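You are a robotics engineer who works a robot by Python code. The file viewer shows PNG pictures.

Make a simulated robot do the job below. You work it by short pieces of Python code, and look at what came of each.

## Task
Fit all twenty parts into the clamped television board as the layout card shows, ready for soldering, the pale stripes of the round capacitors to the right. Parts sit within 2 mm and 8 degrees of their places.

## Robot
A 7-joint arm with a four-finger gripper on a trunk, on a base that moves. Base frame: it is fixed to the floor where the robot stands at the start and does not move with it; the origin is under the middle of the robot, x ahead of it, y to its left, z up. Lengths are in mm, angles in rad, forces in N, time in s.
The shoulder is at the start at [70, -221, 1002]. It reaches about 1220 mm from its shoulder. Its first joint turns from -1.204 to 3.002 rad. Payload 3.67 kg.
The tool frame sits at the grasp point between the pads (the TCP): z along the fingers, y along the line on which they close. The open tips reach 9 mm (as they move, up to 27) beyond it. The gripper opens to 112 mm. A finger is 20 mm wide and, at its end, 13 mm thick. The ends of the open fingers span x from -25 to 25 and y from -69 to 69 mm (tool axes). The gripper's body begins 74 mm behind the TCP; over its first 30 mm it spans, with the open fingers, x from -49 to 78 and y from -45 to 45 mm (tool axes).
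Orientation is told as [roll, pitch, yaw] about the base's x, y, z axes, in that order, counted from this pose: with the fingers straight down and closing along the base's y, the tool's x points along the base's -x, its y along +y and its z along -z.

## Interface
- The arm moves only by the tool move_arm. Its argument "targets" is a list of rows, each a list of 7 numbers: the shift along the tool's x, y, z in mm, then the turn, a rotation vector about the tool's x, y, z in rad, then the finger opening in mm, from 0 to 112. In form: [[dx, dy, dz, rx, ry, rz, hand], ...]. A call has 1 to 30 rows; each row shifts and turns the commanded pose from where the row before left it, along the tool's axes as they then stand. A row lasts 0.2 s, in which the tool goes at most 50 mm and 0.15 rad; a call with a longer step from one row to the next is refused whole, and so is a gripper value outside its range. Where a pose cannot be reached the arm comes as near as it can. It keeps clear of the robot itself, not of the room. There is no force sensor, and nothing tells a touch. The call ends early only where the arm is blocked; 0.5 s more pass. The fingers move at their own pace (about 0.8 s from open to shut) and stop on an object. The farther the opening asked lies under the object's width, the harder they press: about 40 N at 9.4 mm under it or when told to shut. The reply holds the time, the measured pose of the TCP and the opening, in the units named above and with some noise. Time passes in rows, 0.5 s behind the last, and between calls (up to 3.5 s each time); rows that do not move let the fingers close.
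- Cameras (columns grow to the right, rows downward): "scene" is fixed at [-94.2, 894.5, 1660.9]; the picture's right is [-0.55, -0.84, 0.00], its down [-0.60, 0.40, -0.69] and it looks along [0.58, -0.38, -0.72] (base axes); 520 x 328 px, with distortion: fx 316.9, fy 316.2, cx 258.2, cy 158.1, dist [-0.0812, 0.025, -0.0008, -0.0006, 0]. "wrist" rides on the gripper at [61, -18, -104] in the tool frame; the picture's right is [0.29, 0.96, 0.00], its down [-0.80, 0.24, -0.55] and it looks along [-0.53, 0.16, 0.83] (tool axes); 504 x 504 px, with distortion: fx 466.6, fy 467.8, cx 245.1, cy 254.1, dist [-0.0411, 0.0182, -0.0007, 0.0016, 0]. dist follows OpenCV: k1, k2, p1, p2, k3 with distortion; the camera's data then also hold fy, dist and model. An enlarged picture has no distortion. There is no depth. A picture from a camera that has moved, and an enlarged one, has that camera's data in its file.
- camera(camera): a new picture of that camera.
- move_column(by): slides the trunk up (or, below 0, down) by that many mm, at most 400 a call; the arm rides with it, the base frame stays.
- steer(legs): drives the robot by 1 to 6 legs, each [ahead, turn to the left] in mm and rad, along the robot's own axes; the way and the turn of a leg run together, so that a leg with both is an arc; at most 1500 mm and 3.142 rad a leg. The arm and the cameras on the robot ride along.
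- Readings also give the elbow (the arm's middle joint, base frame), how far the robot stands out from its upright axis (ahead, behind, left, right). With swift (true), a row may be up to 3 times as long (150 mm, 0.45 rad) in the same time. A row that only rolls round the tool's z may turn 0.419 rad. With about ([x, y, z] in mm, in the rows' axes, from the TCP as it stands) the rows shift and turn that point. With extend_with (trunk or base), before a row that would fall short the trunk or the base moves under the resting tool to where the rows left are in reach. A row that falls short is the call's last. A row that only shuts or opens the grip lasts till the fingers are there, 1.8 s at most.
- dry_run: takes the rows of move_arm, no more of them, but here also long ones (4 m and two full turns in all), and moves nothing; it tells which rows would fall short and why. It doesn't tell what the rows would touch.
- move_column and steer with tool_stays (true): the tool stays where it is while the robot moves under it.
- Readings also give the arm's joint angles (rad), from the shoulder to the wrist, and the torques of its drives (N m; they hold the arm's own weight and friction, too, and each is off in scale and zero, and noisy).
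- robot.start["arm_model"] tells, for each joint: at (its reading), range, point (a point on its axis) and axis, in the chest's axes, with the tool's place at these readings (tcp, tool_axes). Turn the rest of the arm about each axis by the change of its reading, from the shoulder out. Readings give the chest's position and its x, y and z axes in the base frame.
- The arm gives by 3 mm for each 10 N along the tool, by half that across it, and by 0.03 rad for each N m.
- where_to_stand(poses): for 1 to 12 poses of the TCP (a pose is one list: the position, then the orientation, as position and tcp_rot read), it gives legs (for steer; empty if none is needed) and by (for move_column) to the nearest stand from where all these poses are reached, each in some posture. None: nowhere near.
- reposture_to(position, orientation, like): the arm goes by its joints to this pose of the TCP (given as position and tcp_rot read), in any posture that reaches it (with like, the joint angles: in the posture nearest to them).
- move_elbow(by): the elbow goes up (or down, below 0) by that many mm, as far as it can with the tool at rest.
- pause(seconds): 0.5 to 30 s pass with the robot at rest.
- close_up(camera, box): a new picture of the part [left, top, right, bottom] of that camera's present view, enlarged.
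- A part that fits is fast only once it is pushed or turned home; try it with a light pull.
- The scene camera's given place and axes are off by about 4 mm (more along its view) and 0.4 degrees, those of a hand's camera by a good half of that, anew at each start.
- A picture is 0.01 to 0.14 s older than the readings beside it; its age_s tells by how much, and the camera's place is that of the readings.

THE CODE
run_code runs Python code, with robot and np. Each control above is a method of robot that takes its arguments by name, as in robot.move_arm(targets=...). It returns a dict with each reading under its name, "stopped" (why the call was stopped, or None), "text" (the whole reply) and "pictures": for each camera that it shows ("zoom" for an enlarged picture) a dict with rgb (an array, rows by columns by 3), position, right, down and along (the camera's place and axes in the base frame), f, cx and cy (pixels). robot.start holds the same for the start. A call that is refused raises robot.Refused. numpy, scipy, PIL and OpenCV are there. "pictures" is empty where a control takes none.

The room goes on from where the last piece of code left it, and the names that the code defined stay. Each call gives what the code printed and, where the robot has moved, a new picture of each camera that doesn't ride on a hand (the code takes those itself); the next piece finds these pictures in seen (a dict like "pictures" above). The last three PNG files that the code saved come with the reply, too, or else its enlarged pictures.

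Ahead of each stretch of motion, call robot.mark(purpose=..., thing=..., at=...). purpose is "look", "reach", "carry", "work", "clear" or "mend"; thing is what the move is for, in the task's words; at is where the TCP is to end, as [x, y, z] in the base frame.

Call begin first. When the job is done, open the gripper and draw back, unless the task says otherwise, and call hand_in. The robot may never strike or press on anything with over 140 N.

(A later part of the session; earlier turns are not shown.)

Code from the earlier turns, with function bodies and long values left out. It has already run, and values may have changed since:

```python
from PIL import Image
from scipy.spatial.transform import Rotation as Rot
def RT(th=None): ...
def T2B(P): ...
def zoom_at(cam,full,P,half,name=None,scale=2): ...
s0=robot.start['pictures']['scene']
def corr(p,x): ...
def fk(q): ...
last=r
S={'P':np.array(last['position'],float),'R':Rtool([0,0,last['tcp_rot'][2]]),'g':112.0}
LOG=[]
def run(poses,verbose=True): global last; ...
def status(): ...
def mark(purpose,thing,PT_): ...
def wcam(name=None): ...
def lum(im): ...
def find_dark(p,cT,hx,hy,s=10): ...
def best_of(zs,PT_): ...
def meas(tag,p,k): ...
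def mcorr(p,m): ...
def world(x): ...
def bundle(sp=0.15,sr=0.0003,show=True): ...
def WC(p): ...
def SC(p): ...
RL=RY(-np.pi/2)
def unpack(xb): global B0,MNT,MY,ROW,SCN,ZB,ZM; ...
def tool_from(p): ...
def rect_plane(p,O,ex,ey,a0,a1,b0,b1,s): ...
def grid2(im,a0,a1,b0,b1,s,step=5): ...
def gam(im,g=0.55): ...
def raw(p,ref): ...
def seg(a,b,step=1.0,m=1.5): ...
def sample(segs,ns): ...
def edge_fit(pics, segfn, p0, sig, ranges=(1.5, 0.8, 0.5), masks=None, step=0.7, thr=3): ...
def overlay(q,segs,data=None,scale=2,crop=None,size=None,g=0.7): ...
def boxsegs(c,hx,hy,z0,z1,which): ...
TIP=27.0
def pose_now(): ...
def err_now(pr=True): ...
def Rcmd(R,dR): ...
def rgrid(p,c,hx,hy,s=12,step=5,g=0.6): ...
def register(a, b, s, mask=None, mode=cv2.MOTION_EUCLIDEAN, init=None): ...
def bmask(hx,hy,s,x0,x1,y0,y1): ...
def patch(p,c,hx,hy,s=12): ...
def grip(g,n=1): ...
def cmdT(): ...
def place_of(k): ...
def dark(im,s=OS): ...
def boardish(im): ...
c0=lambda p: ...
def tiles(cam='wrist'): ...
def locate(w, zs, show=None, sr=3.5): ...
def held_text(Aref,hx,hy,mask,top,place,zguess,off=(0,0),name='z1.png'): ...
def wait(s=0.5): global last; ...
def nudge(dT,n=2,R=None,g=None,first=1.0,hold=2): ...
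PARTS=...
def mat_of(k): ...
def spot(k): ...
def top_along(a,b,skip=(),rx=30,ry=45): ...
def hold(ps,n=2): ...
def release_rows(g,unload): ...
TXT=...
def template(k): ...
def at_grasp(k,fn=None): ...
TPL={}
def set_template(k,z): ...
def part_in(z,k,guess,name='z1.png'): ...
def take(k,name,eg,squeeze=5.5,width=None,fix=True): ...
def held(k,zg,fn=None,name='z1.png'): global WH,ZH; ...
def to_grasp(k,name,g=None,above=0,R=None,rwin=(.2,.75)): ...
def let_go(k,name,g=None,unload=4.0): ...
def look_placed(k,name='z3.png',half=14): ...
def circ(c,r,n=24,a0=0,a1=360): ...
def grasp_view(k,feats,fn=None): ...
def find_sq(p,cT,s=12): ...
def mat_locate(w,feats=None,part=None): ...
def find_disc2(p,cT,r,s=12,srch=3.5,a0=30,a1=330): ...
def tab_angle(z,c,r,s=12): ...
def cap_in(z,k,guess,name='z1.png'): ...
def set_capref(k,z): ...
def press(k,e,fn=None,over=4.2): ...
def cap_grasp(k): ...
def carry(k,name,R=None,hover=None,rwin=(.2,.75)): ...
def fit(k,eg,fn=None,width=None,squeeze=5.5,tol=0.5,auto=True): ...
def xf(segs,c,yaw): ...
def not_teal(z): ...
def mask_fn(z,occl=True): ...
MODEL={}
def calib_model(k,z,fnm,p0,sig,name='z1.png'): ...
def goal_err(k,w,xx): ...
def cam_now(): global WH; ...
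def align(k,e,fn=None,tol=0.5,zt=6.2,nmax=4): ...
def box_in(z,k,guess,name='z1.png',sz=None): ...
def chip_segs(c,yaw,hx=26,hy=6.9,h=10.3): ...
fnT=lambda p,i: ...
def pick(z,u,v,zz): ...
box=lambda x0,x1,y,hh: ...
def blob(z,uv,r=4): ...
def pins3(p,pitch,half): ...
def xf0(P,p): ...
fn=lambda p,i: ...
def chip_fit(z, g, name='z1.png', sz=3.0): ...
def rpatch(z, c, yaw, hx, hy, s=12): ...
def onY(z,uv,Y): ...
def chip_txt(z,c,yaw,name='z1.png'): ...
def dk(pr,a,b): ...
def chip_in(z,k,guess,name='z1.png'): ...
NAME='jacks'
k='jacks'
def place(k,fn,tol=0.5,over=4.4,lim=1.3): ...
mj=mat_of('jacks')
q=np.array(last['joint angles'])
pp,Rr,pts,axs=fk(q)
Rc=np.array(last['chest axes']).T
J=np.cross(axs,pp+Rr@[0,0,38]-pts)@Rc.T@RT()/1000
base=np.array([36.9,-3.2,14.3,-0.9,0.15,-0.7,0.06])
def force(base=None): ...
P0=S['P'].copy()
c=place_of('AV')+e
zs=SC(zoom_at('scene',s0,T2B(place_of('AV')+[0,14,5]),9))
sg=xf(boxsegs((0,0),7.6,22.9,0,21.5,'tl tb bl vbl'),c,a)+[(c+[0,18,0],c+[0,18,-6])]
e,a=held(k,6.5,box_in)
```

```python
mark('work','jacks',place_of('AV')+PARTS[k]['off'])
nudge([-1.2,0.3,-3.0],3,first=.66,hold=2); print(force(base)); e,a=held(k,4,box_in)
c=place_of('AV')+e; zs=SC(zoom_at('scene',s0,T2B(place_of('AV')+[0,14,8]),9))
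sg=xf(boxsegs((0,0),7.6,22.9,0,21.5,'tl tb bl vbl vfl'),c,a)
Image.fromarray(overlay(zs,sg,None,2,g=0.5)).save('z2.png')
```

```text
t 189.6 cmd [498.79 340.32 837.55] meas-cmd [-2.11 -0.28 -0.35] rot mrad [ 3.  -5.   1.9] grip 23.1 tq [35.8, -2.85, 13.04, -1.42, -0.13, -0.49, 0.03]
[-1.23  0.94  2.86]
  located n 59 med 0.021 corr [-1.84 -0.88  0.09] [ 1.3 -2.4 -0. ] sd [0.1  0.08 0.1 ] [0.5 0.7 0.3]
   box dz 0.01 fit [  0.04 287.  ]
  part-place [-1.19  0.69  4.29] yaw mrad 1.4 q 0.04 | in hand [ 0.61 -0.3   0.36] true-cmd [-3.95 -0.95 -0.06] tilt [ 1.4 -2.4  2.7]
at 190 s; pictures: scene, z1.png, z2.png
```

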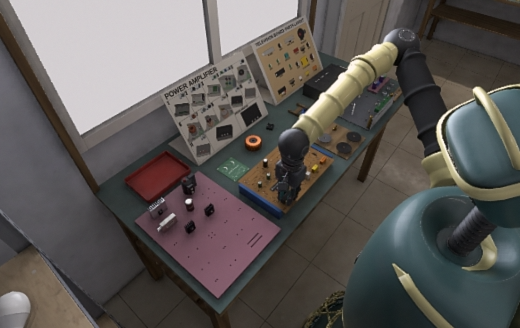

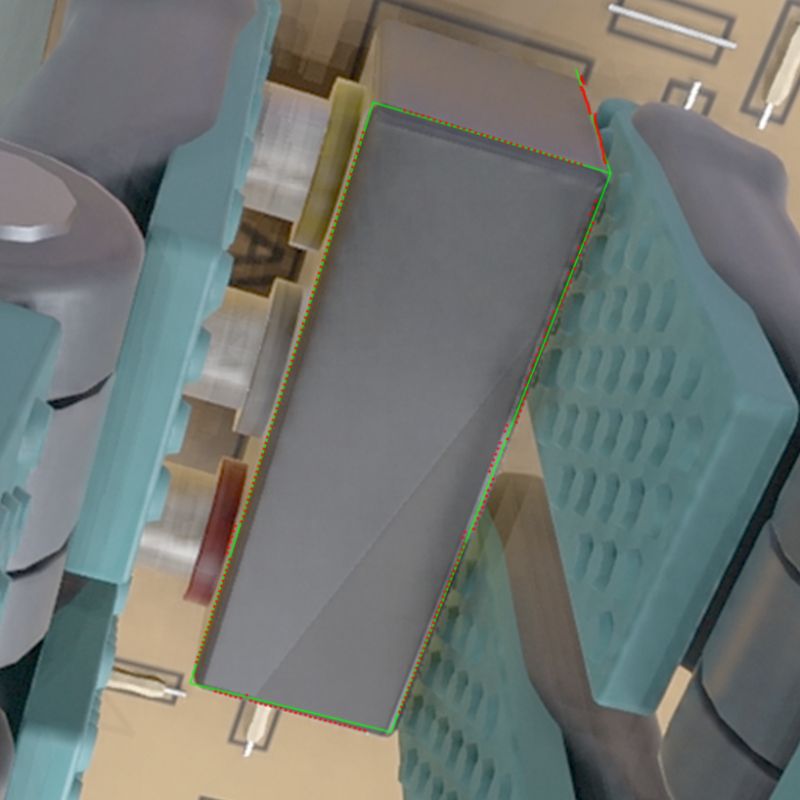

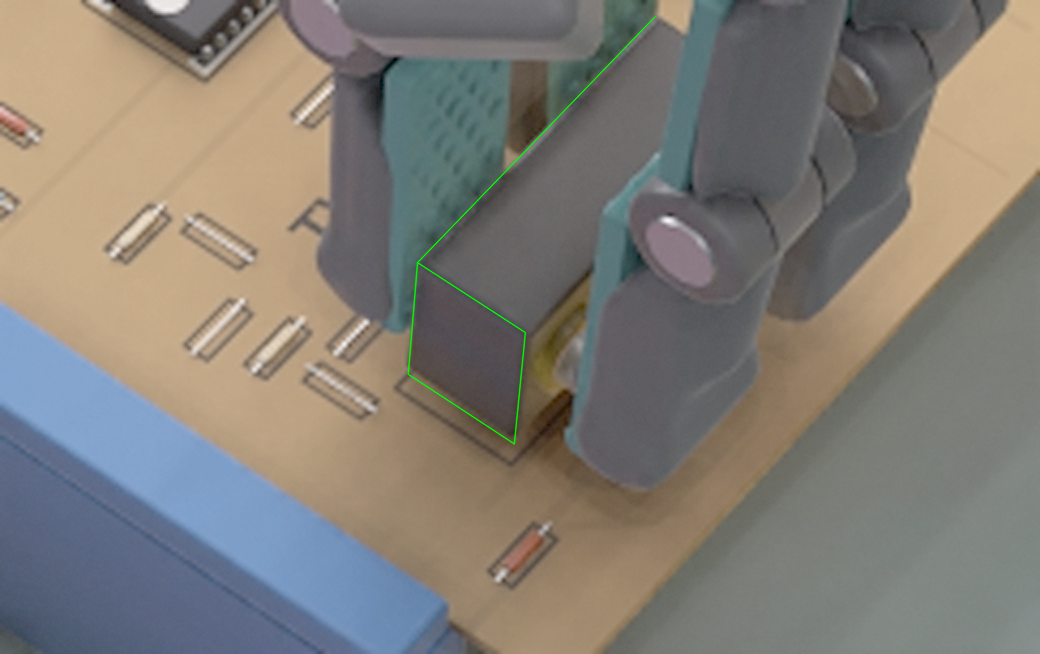

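```python
nudge([0,-0.2,-7.8],5,hold=1); print(force(base)); e,a=held(k,0,box_in)
c=place_of('AV')+e; zs=SC(zoom_at('scene',s0,T2B(place_of('AV')+[0,14,8]),9))
sg=xf(boxsegs((0,0),7.6,22.9,0,21.5,'tl tb bl vbl vfl'),c,a)
Image.fromarray(overlay(zs,sg,None,2,g=0.5)).save('z2.png')
```

```text
t 190.9 cmd [498.79 340.12 829.75] meas-cmd [-2.14  0.14  4.35] rot mrad [ 5.  -3.  -1.1] grip 23.1 tq [30.35, -6.35, 9.31, 2.08, 0.64, -1.7, 0.02]
[ 1.75 -4.1  15.32]
  located n 56 med 0.021 corr [ 0.17 -0.45 -0.82] [ 0.9 -1.1  2.2] sd [0.1  0.08 0.1 ] [0.5 0.7 0.3]
   box dz 0.01 fit [  0.07 287.  ]
  part-place [-1.09  0.61  0.37] yaw mrad -1.2 q 0.065 | in hand [ 0.6  -0.35  0.23] true-cmd [-3.86 -0.88  3.69] tilt [ 3.7 -2.9  1.7]
at 191 s; pictures: scene, z1.png, z2.png
```

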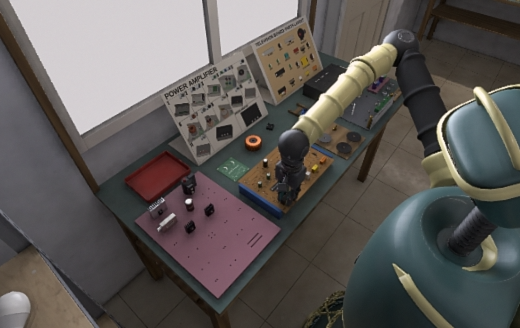

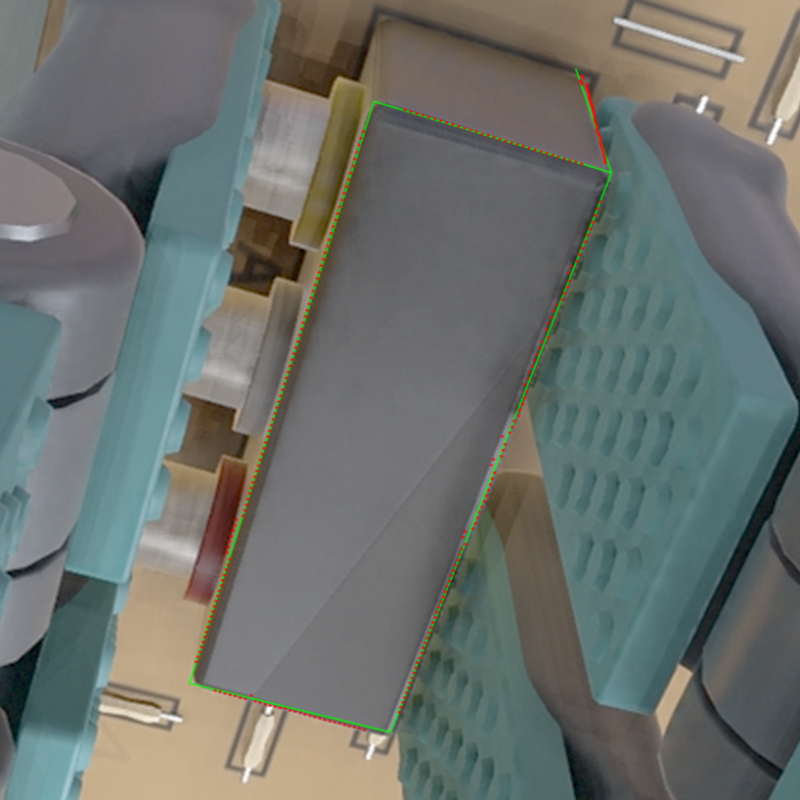

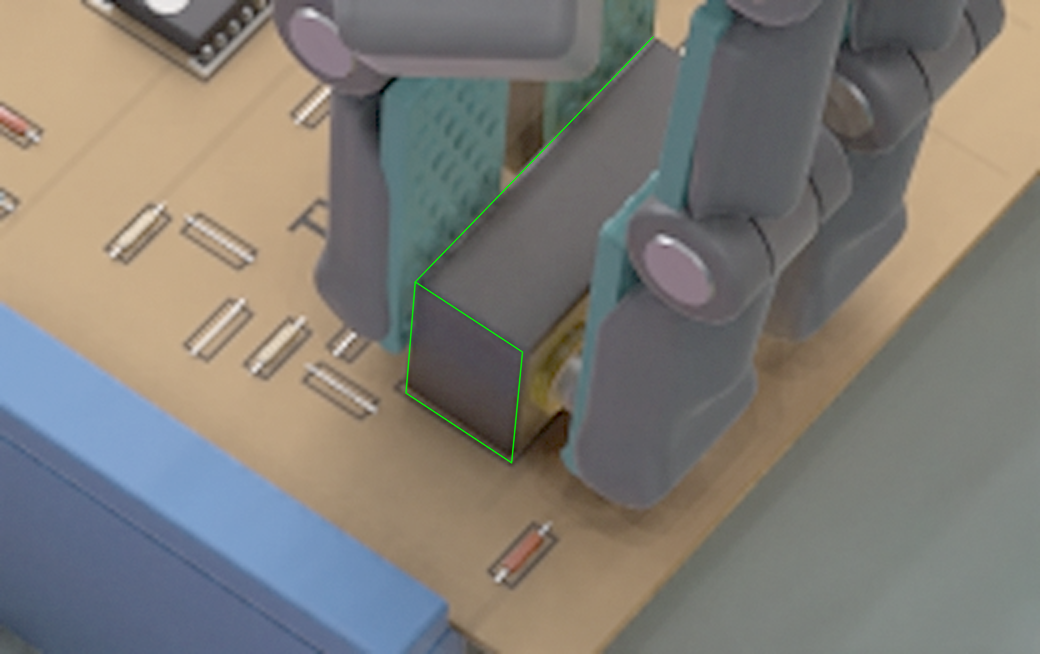

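```python
R1=Rot.from_rotvec(T2B([0,0.042,0])).as_matrix()@S['R']; Rh=Rot.from_rotvec(T2B([0,0.021,0])).as_matrix()@S['R']; P0=S['P'].copy(); Rkeep=S['R'].copy()
run(hold([(P0+T2B([0.7,-0.1,-0.3]),Rh,S['g']),(P0+T2B([1.4,-0.2,-0.6]),R1,S['g'])],2)); print(force(base)); e,a=held(k,0,box_in)
```

```text
t 191.8 cmd [500.19 339.92 829.15] meas-cmd [-2.95 -0.46  4.45] rot mrad [ 9.9 -4.  -2.2] grip 23.1 tq [31.25, -3.58, 8.96, 1.4, 0.25, -0.23, 0.0]
[ 1.26  1.72 12.53]
  located n 54 med 0.021 corr [-1.05 -0.62 -0.16] [ 1.5 -1.4  2.3] sd [0.1  0.08 0.1 ] [0.5 0.7 0.3]
   box dz -0.01 fit [  0.06 287.  ]
  part-place [-0.4   0.88  0.97] yaw mrad 4.7 q 0.06 | in hand [ 1.43 -0.77 -0.59] true-cmd [-3.73 -0.82  4.07] tilt [ 7.2 39.4  1.5]
at 192 s; pictures: scene, z1.png
```

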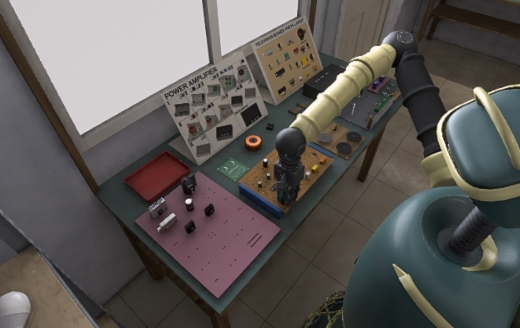

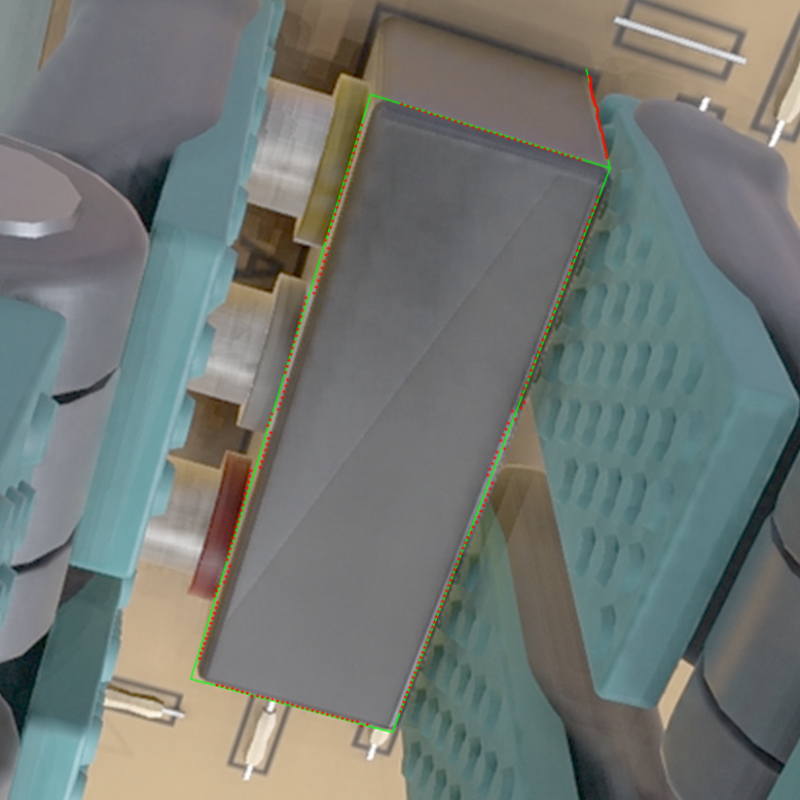

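```python
let_go('jacks',NAME,g=31,unload=4.4); NAME='sink'; k='sinkB'
RC=Rcmd(RL,np.array([0.002,0,0.001])); RCB=Rcmd(RL,np.array([0.003,-0.002,0.003]))
G=to_grasp(k,NAME,g=24); w=wcam('w.png'); xx=mat_locate(w); z=corr(WC(zoom_at('wrist',w,T2B(mat_of(k)+[0,0,24]),105)),xx)
Image.fromarray(rgrid(z,mat_of(k)+[0,0,35.7],16,30,16,g=.4)).save('z1.png'); PARTS['jacks']['w']=15.4
look_placed('jacks',half=12); print(mat_of(k)); eg=goal_err(k,w,xx)
```

```text
t 195.9 cmd [676.57 531.39 823.39] meas-cmd [-3.07  0.89 -0.39] rot mrad [2.  3.  3.9] grip 23.7 tq [47.63, 4.01, 16.58, -1.72, 0.14, -0.8, 0.13]
  mat corr ['160Va', '160Va', '160Vb', '160Vb'] [-0.16  0.67 -0.28] [0.39 0.27 0.57] true-cmd [-4.05  0.14 -1.77] res [-0.01 -0.   -0.01  0.01  0.01 -0.02  0.01  0.01]
[673.57 529.99 771.29]
  tool-goal [-1.05  1.54 -2.17]
at 196 s; pictures: scene, w.png, z1.png, z3.png
```

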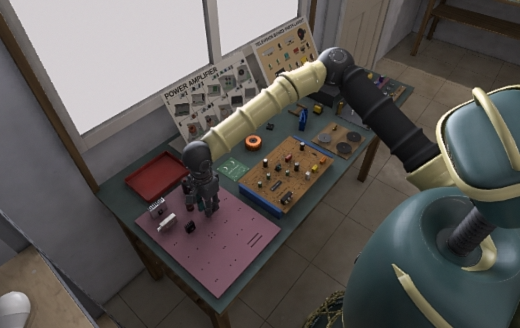

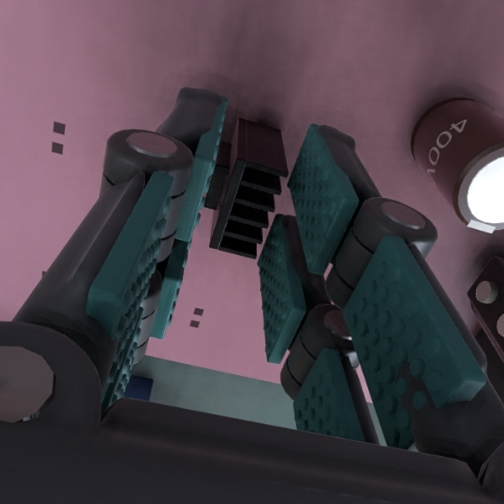

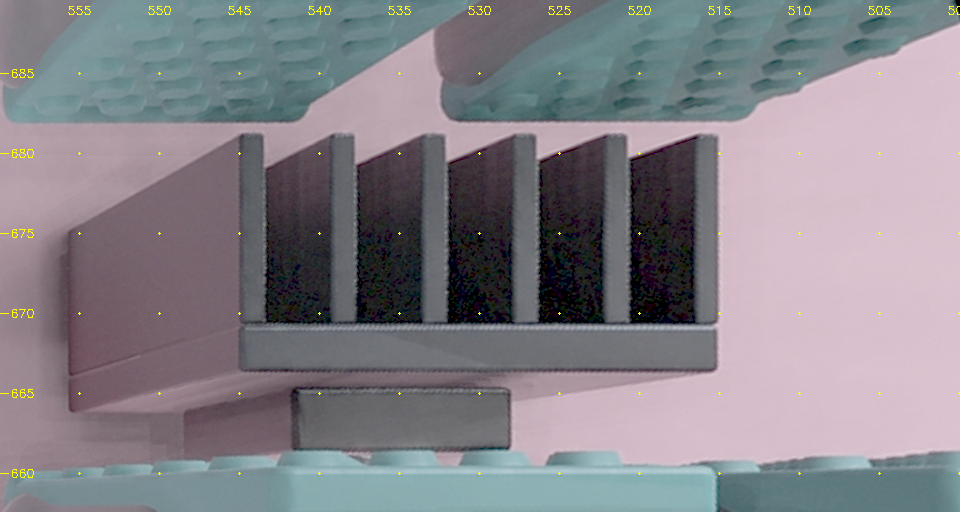

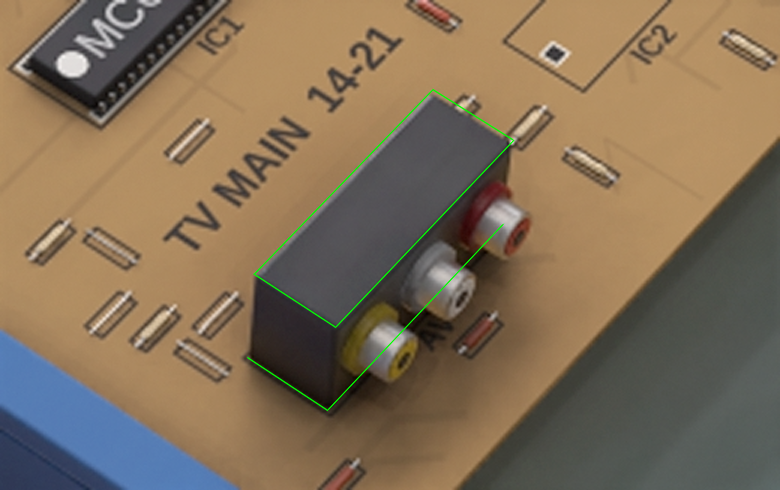

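```python
for kk in('sinkA','sinkB'): TXT[kk]=(12,22,(-4.2,6.8,-16.5,15.5)); PARTS[kk].update(tip=27.0,w=15,half=105)
z=corr(z,np.r_[T2B([-0.2,0,0]),0,0,0]); set_template(k,z); TPL['sinkA']=TPL['sinkB']
mark('reach','sink',mat_of(k)+[0,0,54])
nudge([1.0,-1.0,3.5],1,hold=2); eg=at_grasp(k)
assert eg[2]>-0.9 and abs(eg[0])<1.3
take(k,NAME,eg,width=15,squeeze=7,fix=False)
w=wcam(); zoom_at('wrist',w,T2B(mat_of(k)+[0,0,24]),105,'z2.png',1.6); print()
```

```text
t 196.6 cmd [677.57 530.39 826.89] meas-cmd [-3.94  1.64  0.61] rot mrad [2.  3.  3.9] grip 23.7 tq [47.41, 3.31, 16.39, -2.12, 0.03, -0.79, 0.13]
  tool-goal [-0.23  0.42 -0.15] true-cmd [-4.23  0.02 -1.75] stated err [0.17 0.78 0.62] yaw 2.7 q 0.99
t 197.6 cmd [677.57 530.39 826.89] meas-cmd [-3.78  1.49  0.31] rot mrad [2.  5.  3.9] grip 15.0 tq [47.67, 3.66, 16.71, -1.75, 0.22, -0.72, 0.1]
at 198 s; pictures: scene, z1.png, z2.png
```

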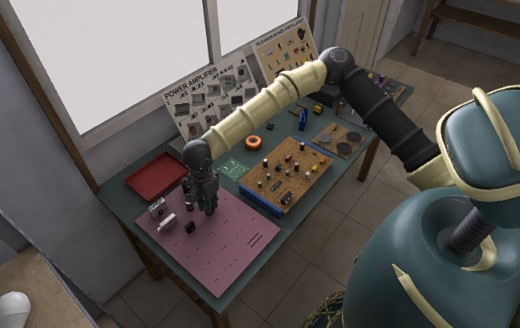

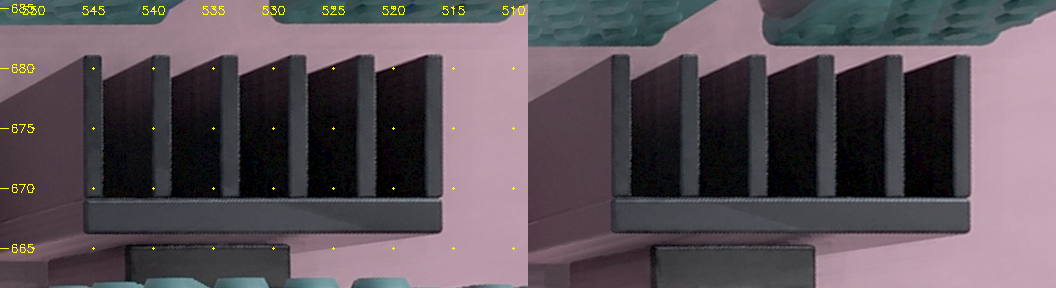

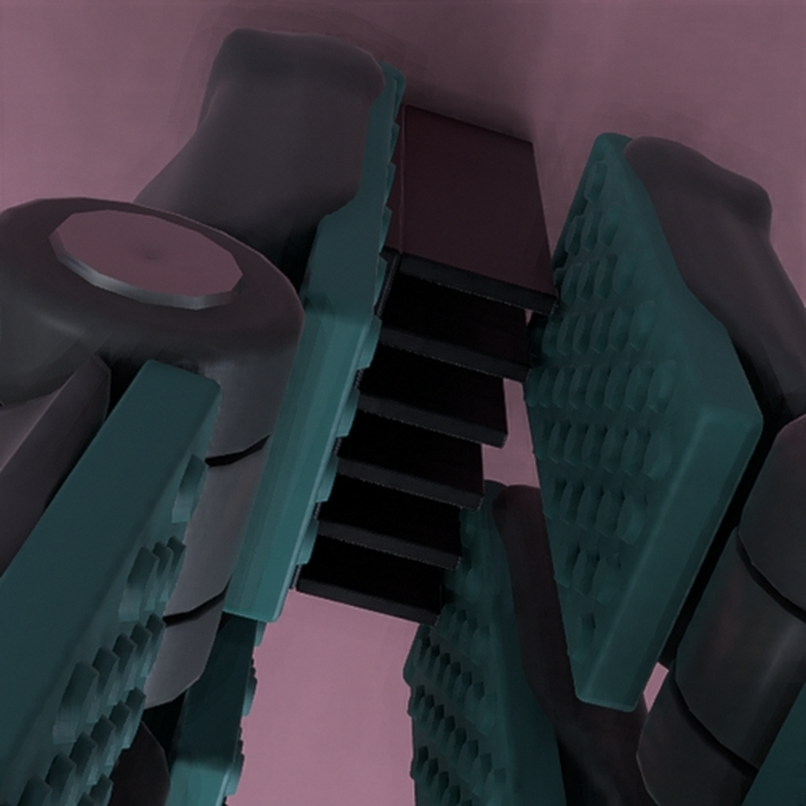

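```python
def shear(segs,top,foot,h,yaw):
    R=RT(yaw); f=lambda a:R@np.array(a,float)+top+np.r_[foot,0]*(1-a[2]/h); return [(f(a),f(b)) for a,b in segs]
def tall_in(z,k,guess,name='z1.png'):
    p=PARTS[k]; sg=MODEL[k]; c,a,_=box_in(z,k,guess,None); hh=p['h']
    fn=lambda x,i:shear(sg,c+[x[0],x[1],0],x[2:4],hh,x[4])
    x,dat,e=edge_fit([z],fn,[0,0,0,0,a],[1,1,1.5,1.5,.01],ranges=(1.0,0.6,0.35),masks=[mask_fn(z)],step=0.5,thr=1.2)
    top=c+[x[0],x[1],0]; pin=top+np.r_[x[2:4],0]*(1+5/hh); print('   top',top-guess*[1,1,0],'foot-top',x[2:4],np.round(e,3))
    if name: Image.fromarray(overlay(z,fn(x,0),dat[0],2,50,800,g=0.45)).save(name)
    return pin,x[4],e[0]
def sink_model(p,hh=35.7,n=6,x0=-4.3):
    xb,y0,y1,t,yb=p; sg=[((x0,y1,0),(xb,y1,0))[:0]]*0
    sg+=[((x0,yb,0),(xb,yb,0)),((xb,y1,0),(xb,y1,hh)),((x0,y1,hh),(xb,y1,hh)),((x0,y0,hh),(xb,y0,hh))]
    for i in range(n):
        ya=y1-(y1-y0-t)*i/(n-1)
        if i<n-1: sg.append(((x0+4,ya-t,hh),(xb,ya-t,hh)))
        sg.append(((xb,ya,hh),(xb,ya-t,hh)))
    return sg
dist_now=None
calib_model(k,z,sink_model,[7.5,-15,15,1.5,15],[.5,.5,.5,.3,.5],'z2.png')
PARTS[k]['dist']=104.0+PARTS[k]['off'][2]-35.7+(z['position'][2]-tool_from(w)[0][2]*0-z['position'][2]); 
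print('dist',PARTS[k]['dist'],'cam above tcp',WC(w)['position'][2]-tool_from(w)[0][2]); PARTS[k]['dist']=WC(w)['position'][2]-tool_from(w)[0][2]+PARTS[k]['off'][2]-35.7
HOVER=9.2; align.__defaults__=(None,0.5,8.2,3); EB=np.array([-3.9,-1.2,-0.6])
carry(k,NAME); e,a=held(k,HOVER,tall_in)
c=place_of('IC2')+e; zs=SC(zoom_at('scene',s0,T2B(c+[0,0,15]),13))
Image.fromarray(overlay(zs,xf(boxsegs((0,0),7.5,15,0,35.7,'bl vbl vfl'),c,a),None,2,g=0.5)).save('z3.png')
```

```text
model [  7.3  -14.97  15.03   1.66  15.64] [  0.04 233.  ]
   box dz 0.0 fit [  0.05 233.  ]
  self check [0. 0. 0.] 0.0
dist 122.15256735705286 cam above tcp 104.0055541288084
t 200.9 cmd [509.07 273.58 863.32] meas-cmd [-3.58 -0.82 -0.02] rot mrad [-0.  -1.  -0.1] grip 15.0 tq [34.6, -6.06, 14.11, -1.61, 0.08, -0.66, 0.05]
  located n 85 med 0.021 corr [-0.28 -0.64 -1.17] [ 1.6 -1.6  1.2] sd [0.1  0.05 0.08] [0.3 0.6 0.1]
   box dz 0.01 fit [  0.03 232.  ]
   top [ -0.55   0.35 808.24] foot-top [ 0.43 -0.68] [  0.04 233.  ]
  part-place [-0.06 -0.43  8.57] yaw mrad -8.4 q 0.04 | in hand [-0.76  0.72  0.28] true-cmd [-4.52 -0.76 -0.95] tilt [-2.8  0.1 -2.5]
at 201 s; pictures: scene, z2.png, z1.png, z3.png
```

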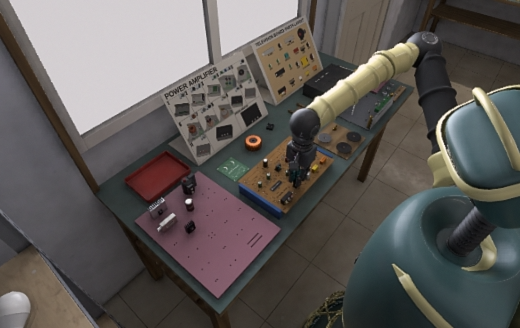

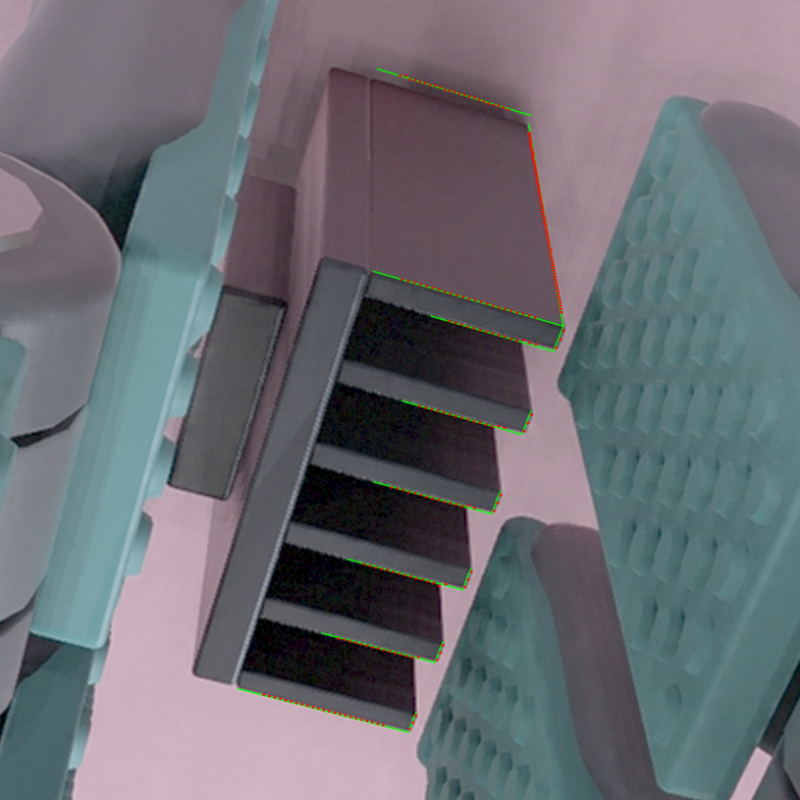

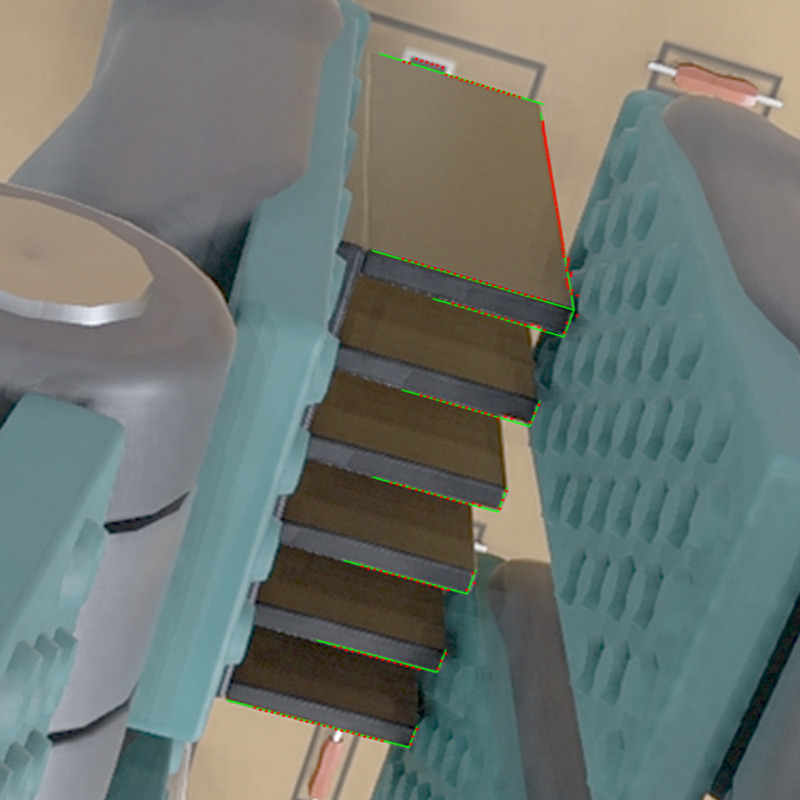

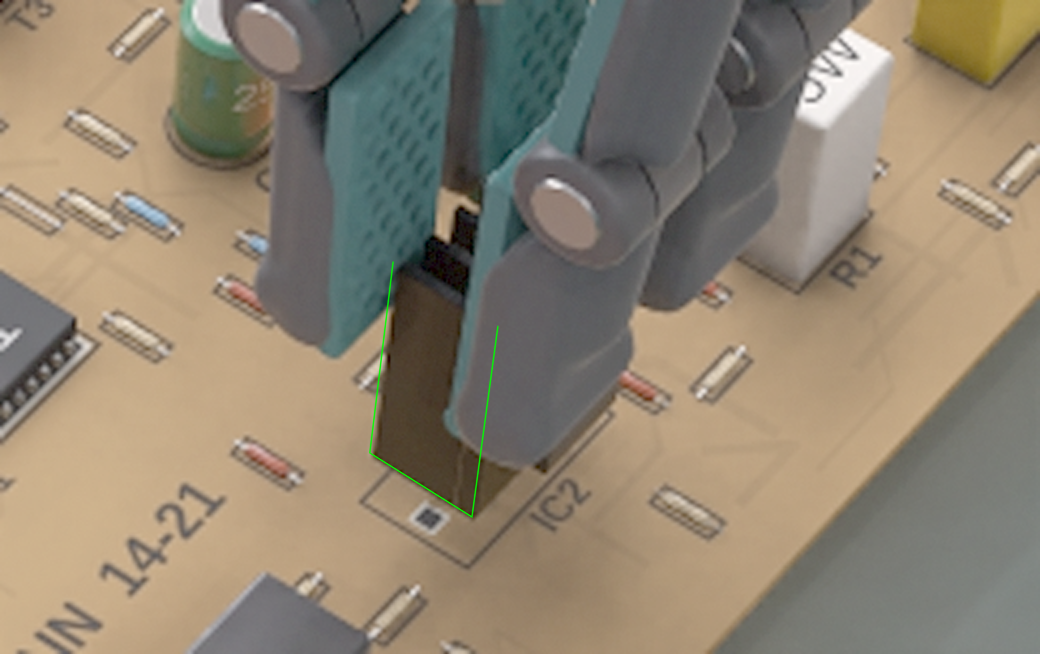

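```python
MODEL['sinkB']=MODEL['sinkA']=sink_model([7.42,-14.97,15.03,1.66,15.03])
e,a=held(k,8.6,tall_in)
e,ok=align(k,e,tall_in,0.5)
if ok: e,a=press(k,e,tall_in,over=4.4); print('PRESSED')
```

```text
located n 85 med 0.021 corr [-0.28 -0.64 -1.17] [ 1.6 -1.6  1.2] sd [0.1  0.05 0.08] [0.3 0.6 0.1]
   box dz 0.01 fit [  0.04 233.  ]
   top [ -0.68   0.35 808.24] foot-top [ 0.15 -0.07] [  0.04 233.  ]
  part-place [-0.52  0.27  8.57] yaw mrad -7.7 q 0.036 | in hand [-0.31  0.02  0.28] true-cmd [-4.52 -0.76 -0.95] tilt [-2.8  0.1 -2.5]
t 201.8 cmd [509.47 273.39 862.88] meas-cmd [-3.38 -0.71 -0.88] rot mrad [-0.  -1.  -0.1] grip 15.0 tq [34.81, -6.0, 14.18, -1.68, 0.18, -0.6, 0.09]
  located n 86 med 0.022 corr [-0.18 -1.07 -1.17] [ 1.2 -1.   2.2] sd [0.1  0.05 0.08] [0.3 0.6 0.1]
  now [-0.17 -0.3   7.95]
t 203.3 cmd [509.47 273.39 850.54] meas-cmd [-3.77 -0.28  4.76] rot mrad [ 1.  -1.   2.9] grip 15.0 tq [30.16, -6.04, 10.5, -0.02, 0.19, -0.82, 0.08]
  located n 73 med 0.018 corr [-0.33 -0.56 -0.86] [2.4 0.  0.9] sd [0.1  0.05 0.09] [0.3 0.7 0.2]
   box dz 0.0 fit [  0.04 233.  ]
   top [ -0.29  -0.5  799.25] foot-top [-0.3   0.84] [  0.03 233.  ]
  part-place [-0.63  0.47 -0.42] yaw mrad -3.9 q 0.029 | in hand [ 0.34 -1.12  0.33] true-cmd [-4.4  -1.51  2.9 ] tilt [-1.9 -1.5 -0.3]
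PRESSED
at 203 s; pictures: scene, z1.png
```

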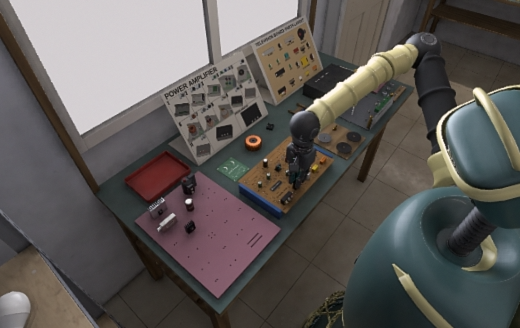

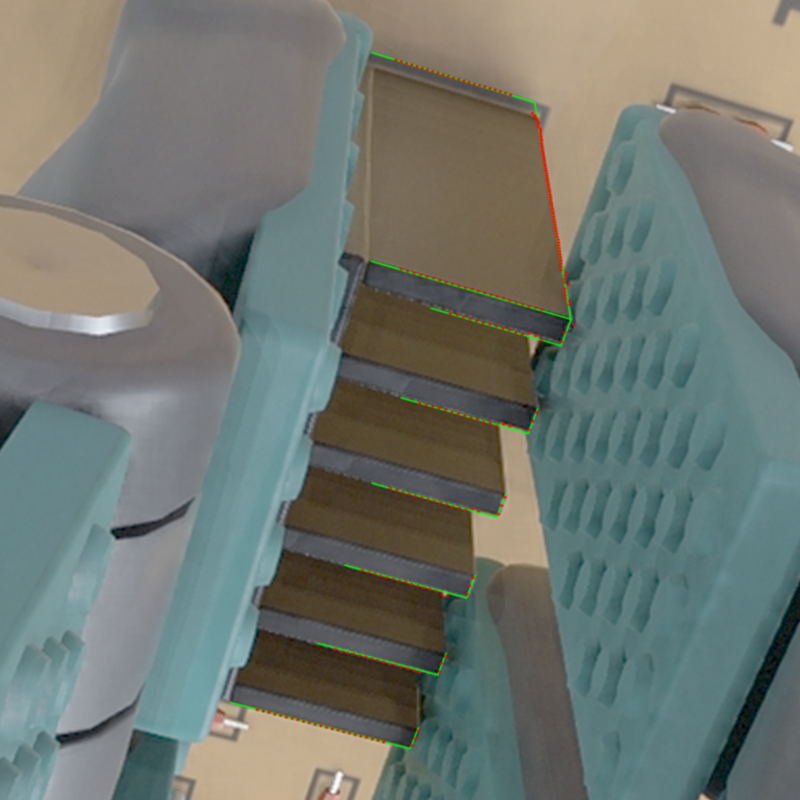

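```python
EM=np.array([-3.6,-0.8,-0.7]); EB=np.array([-4.2,-1.3,-0.6])
let_go(k,NAME,g=23,unload=3.8); k='sinkA'; PARTS[k]['tip']=27.6
G=to_grasp(k,NAME,g=24); eg=at_grasp(k); w=wcam('w.png'); xx=mat_locate(w); goal_err(k,w,xx); look_placed('sinkB',half=13)
```

```text
t 207.7 cmd [677.17 615.79 826.59] meas-cmd [-3.81 -0.56 -0.09] rot mrad [0.  3.  0.9] grip 24.7 tq [48.24, 5.9, 16.36, -2.48, 0.18, -0.73, 0.04]
  tool-goal [-1.09 -0.83  0.21] true-cmd [-4.69 -1.63 -0.49] stated err [0.24 0.53 0.98] yaw 1.3 q 0.985
  mat corr ['driver', 'driver', 'driver', 'driver', 'transformer'] [-0.06 -0.62 -0.9 ] [0.27 0.33 1.19] true-cmd [-4.52 -1.71 -0.41] res [-0.05 -0.   -0.05 -0.01  0.04  0.01  0.03  0.01  0.03 -0.02]
  tool-goal [-0.92 -0.91  0.29]
at 208 s; pictures: scene, z1.png, w.png, z3.png
```

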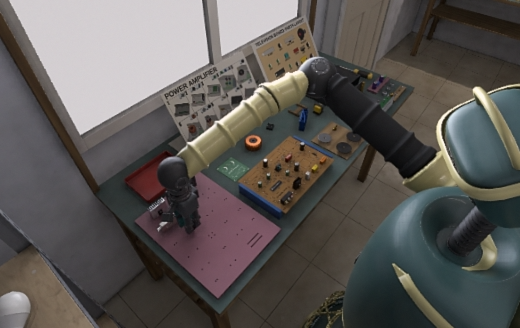

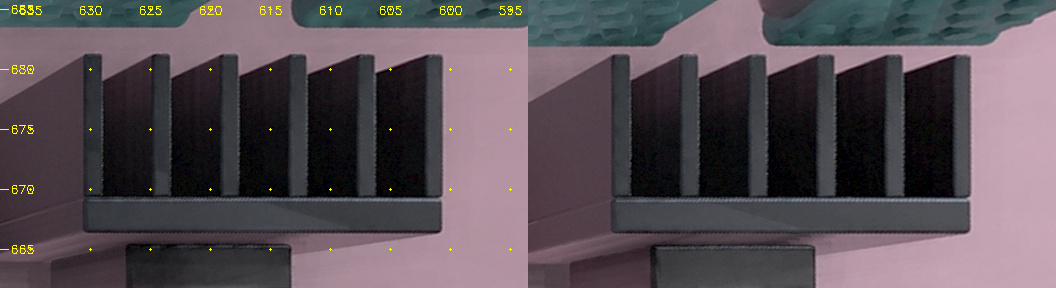

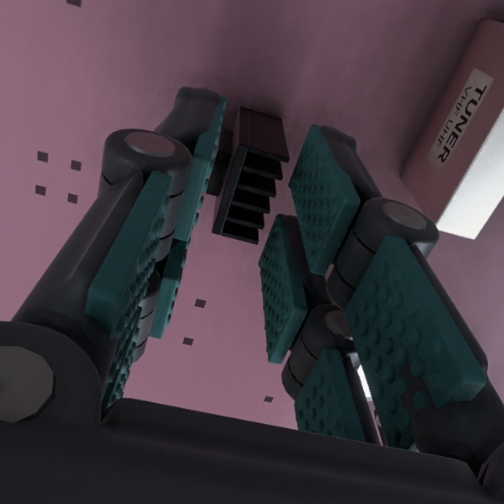

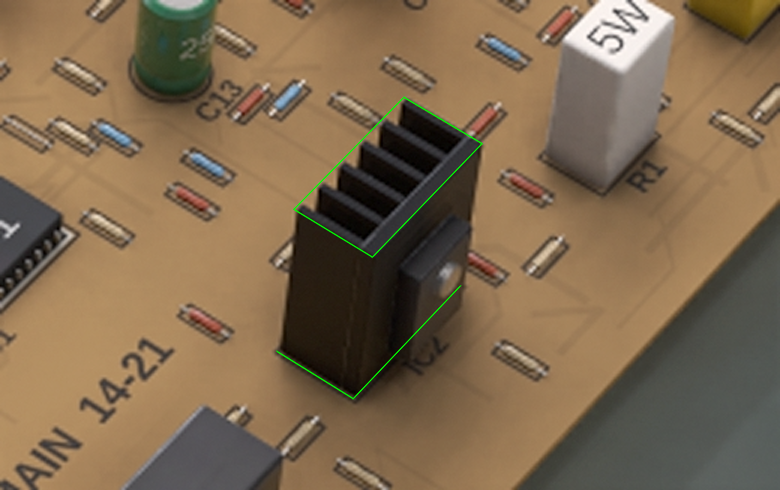

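```python
TXT[k]=(12,22,(-3.2,6.8,-16.5,15.5))
take(k,NAME,eg,width=15,squeeze=7); eg2=at_grasp(k); p=PARTS[k]
assert abs(eg2[2]-eg[2])<1.5
p['off']=np.array([0,eg2[1],p['tip']+TIP+eg2[2]]); p['dist']=104.0+p['off'][2]-p['h']
e,a=place(k,tall_in,lim=1.4)
```

```text
t 208.8 cmd [678.04 615.79 826.59] meas-cmd [-3.26 -0.68  0.81] rot mrad [-1.   4.   1.9] grip 15.1 tq [46.92, 6.63, 16.53, -2.5, 0.17, -0.71, 0.05]
  tool-goal [ 0.04 -0.25  0.1 ] true-cmd [-4.44 -1.05 -0.6 ] stated err [ 0.65 -0.35  1.21] yaw 3.2 q 0.914
t 212.9 cmd [598.37 148.   864.17] meas-cmd [-3.41 -0.39 -0.47] rot mrad [0.  2.  3.9] grip 15.1 tq [35.76, -8.93, 16.21, -0.61, 0.12, -0.69, 0.1]
  located n 69 med 0.019 corr [-0.06 -0.75 -0.39] [ 2.  -1.6  0.4] sd [0.17 0.16 0.08] [0.9 0.9 0.2]
   box dz 0.0 fit [  0.05 233.  ]
   top [ -1.35   0.19 808.37] foot-top [ 0.38 -0.01] [  0.04 233.  ]
  part-place [-0.92  0.18  8.7 ] yaw mrad -5.4 q 0.035 | in hand [-0.43 -0.15  0.19] true-cmd [-5.35 -1.13 -0.9 ] tilt [-1.2  0.8 -0.4]
t 213.8 cmd [598.99 147.87 863.58] meas-cmd [-4.65 -0.59 -0.18] rot mrad [0.  2.  3.9] grip 15.1 tq [35.95, -9.59, 15.91, -0.77, 0.23, -0.65, 0.04]
  located n 69 med 0.017 corr [-0.99 -0.6  -0.07] [ 0.7 -2.4 -0.5] sd [0.17 0.16 0.07] [1.  1.  0.2]
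  now [-0.03 -1.01  8.28]
t 214.7 cmd [598.79 148.69 863.44] meas-cmd [-3.13 -2.54 -0.24] rot mrad [0.  2.  3.9] grip 15.1 tq [35.22, -9.18, 16.39, -0.53, 0.17, -0.75, 0.08]
  located n 68 med 0.019 corr [-1.43  0.32 -0.14] [ 1.8 -0.7  1.1] sd [0.17 0.16 0.08] [0.9 1.  0.2]
  now [-0.11  0.11  7.74]
t 216.2 cmd [598.79 148.69 851.3 ] meas-cmd [-2.46 -1.7   3.7 ] rot mrad [-1.  -1.   1.9] grip 15.1 tq [31.38, -10.75, 12.96, 0.69, 0.58, -1.45, 0.0]
  located n 68 med 0.017 corr [-1.08 -0.15 -1.05] [ 1.9 -1.  -0.1] sd [0.16 0.14 0.07] [0.9 0.9 0.2]
   box dz 0.01 fit [  0.06 233.  ]
   top [ -0.56   0.16 799.52] foot-top [0.14 0.2 ] [  0.03 233.  ]
  part-place [-0.41  0.39 -0.15] yaw mrad -6.1 q 0.029 | in hand [-0.15 -0.22  0.38] true-cmd [-4.98 -1.67  3.3 ] tilt [-4.1 -0.1 -0.6]
PRESSED
at 216 s; pictures: scene, z1.png
```

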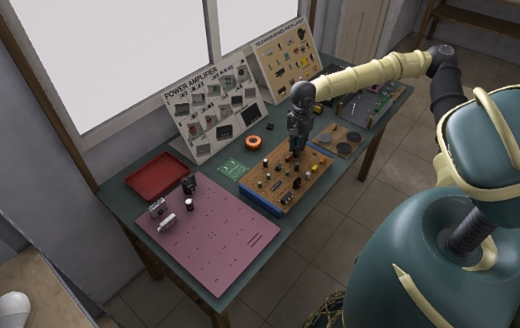

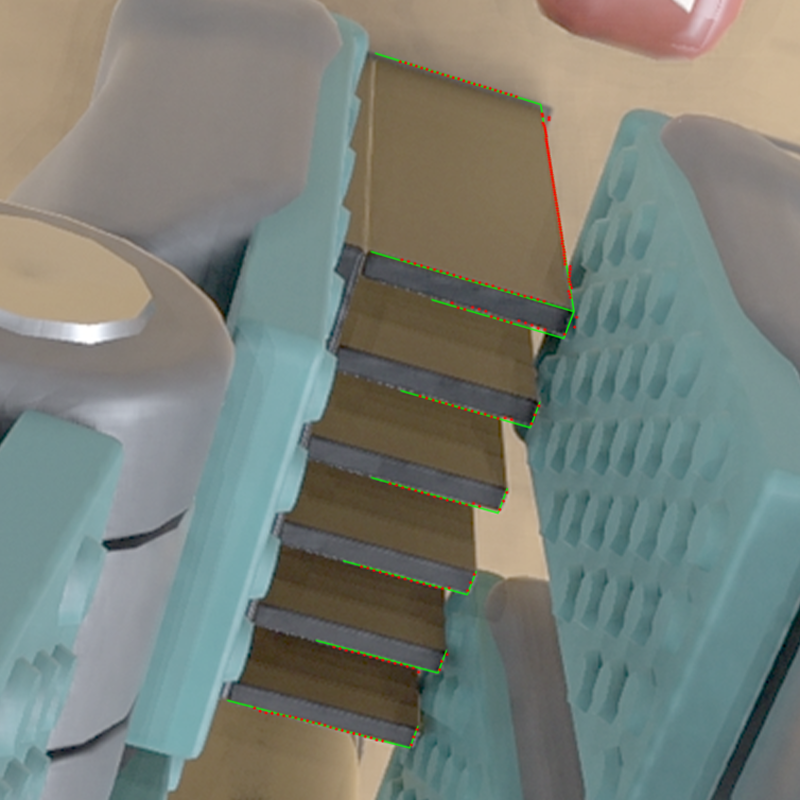

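```python
EM=np.array([-4.3,-1.0,-0.7]); EB=np.array([-4.7,-1.4,-0.7])
let_go(k,NAME,g=22,unload=4.0); k='400V'; NAME='400V capacitor'; PARTS[k].update(dy=15.4,w=25.4,tip=23,half=105,r=10.15)
G=to_grasp(k,NAME,g=35); eg=cap_grasp(k); wcam('w.png'); look_placed('sinkA',half=13)
```

```text
t 220.9 cmd [741.05 545.59 821.99] meas-cmd [-2.19 -2.15  0.81] rot mrad [2.  1.  0.9] grip 34.2 tq [50.93, 4.22, 17.02, -2.18, 0.16, -0.66, 0.01]
   disc r 10.148 res 0.025 76 tab 0.0 41.0 foot dY [-0.38] (0.09949287442243379, 20)
  mat corr ['transformer', 'transformer', 'transformer', 'transformer', '400V'] [ 0.01 -0.37 -0.51] [ 0.63  0.51 -1.62] true-cmd [-3.39 -2.62 -0.54] res [-0.02  0.01 -0.01 -0.06 -0.01  0.02  0.   -0.03  0.02  0.04]
   disc r 10.149 res 0.025 76 tab 0.0 41.0 foot dY [-0.35] (0.10199866028108773, 20)
  part after corr [-0.04  0.06  0.08]
  tool-goal [ 0.91 -1.62  0.16]
  ref [-0.03  0.02  0.  ] 10.157564697325178 0.020830893427634223 76
   height by size minus by grasp -0.01
   disc r 10.157 res 0.026 76 tab 0.0 41.0 foot dY [-0.33] (0.1019985769607267, 20)
at 221 s; pictures: scene, z1.png, w.png, z3.png
```

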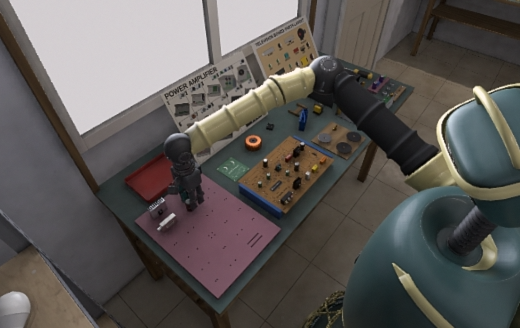

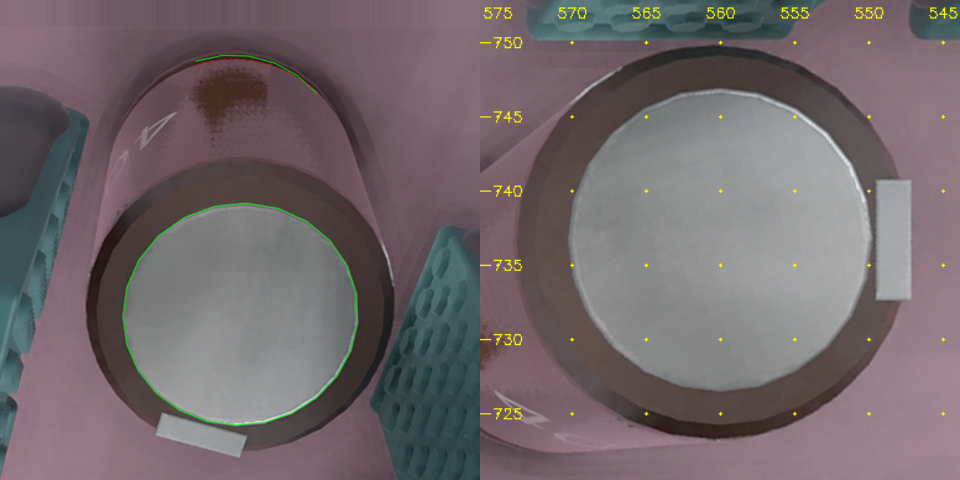

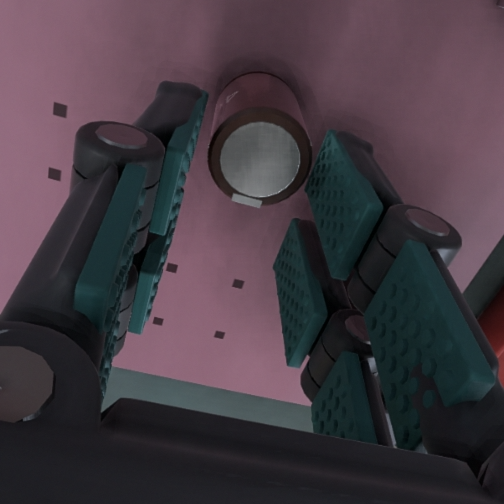

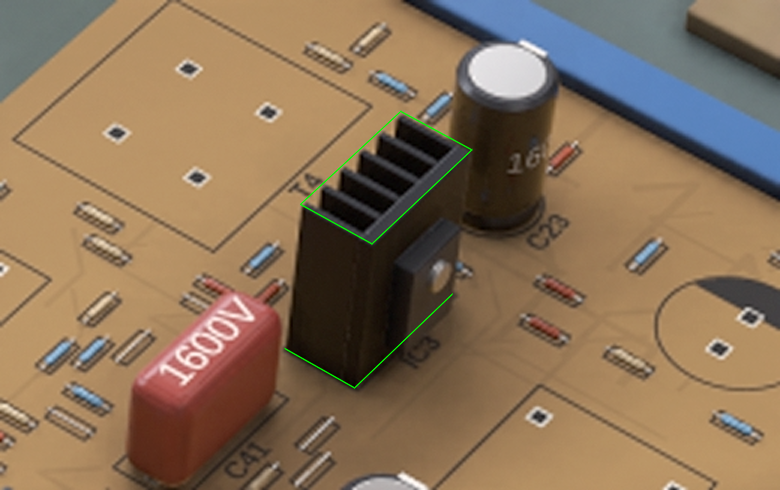

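```python
p=PARTS[k]; p['w']=24.8
take(k,NAME,eg,width=26,squeeze=7)
p['use_dist']=False; eg2=at_grasp(k,cap_in); p['use_dist']=True
assert abs(eg2[2]-eg[2])<1.5
p['off']=np.array([0,-p['dy']+eg2[1],p['tip']+TIP+eg2[2]]); p['dist']=104.0+p['off'][2]-p['h']
e,a=place(k,cap_in,lim=1.4)
```

```text
t 221.6 cmd [740.33 545.59 821.99] meas-cmd [-2.77 -1.65  1.51] rot mrad [2.  1.  0.9] grip 27.0 tq [50.19, 3.61, 17.15, -2.3, 0.18, -0.69, 0.01]
   disc r 10.157 res 0.028 76 tab 0.0 41.0 foot dY [0.24] (0.13057982933936124, 20)
  tool-goal [ 0.13 -1.51 -0.13] true-cmd [-3.45 -2.51 -0.83] stated err [-0.79 -0.15  2.13] yaw 0.0 q 0.028
t 225.9 cmd [547.87  92.45 859.43] meas-cmd [-3.73 -0.67  1.17] rot mrad [ 5.  -2.   3.9] grip 27.0 tq [31.03, -11.81, 16.25, -0.33, 0.21, -0.72, 0.04]
  located n 29 med 0.017 corr [-0.22 -0.74  0.51] [-0.4 -2.1  1.3] sd [0.35 0.5  0.13] [3.  2.1 0.6]
   height by size minus by grasp -0.03
   disc r 10.157 res 0.019 76 tab 0.0 41.0 foot dY [-0.07] (0.09369906521571403, 20)
  part-place [-0.03  0.37  9.53] yaw mrad 0.0 q 0.019 | in hand [-0.19  0.04 -0.05] true-cmd [-4.72 -0.83 -0.43] tilt [ 0.6  0.3 -1.2]
t 226.8 cmd [547.89  92.26 858.19] meas-cmd [-2.53 -1.27  0.41] rot mrad [ 5.  -4.   3.9] grip 27.0 tq [31.2, -11.76, 16.0, 0.17, 0.1, -0.7, 0.02]
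  located n 27 med 0.023 corr [-0.83 -0.74 -1.18] [-0.2  0.9  0.3] sd [0.39 0.49 0.17] [3.  2.4 0.6]
  now [ 0.15 -0.12  8.14]
t 228.4 cmd [547.89  92.26 845.66] meas-cmd [-3.91 -0.65  5.24] rot mrad [14.  -5.   1.8] grip 27.2 tq [23.82, -11.71, 10.3, 0.98, -0.22, -0.77, 0.11]
  located n 26 med 0.022 corr [-1.06 -0.91  0.11] [-1.   0.6  0.1] sd [0.33 0.48 0.13] [3.1 2.1 0.6]
   height by size minus by grasp -0.38
   disc r 10.159 res 0.026 76 tab 0.0 41.0 foot dY [0.14] (0.12028732404255907, 20)
  part-place [-0.26 -0.35  0.62] yaw mrad 0.0 q 0.026 | in hand [ 0.19 -0.   -0.41] true-cmd [-4.6  -1.41  4.08] tilt [ 7.3 -1.9 -1.4]
PRESSED
at 228 s; pictures: scene, z1.png
```

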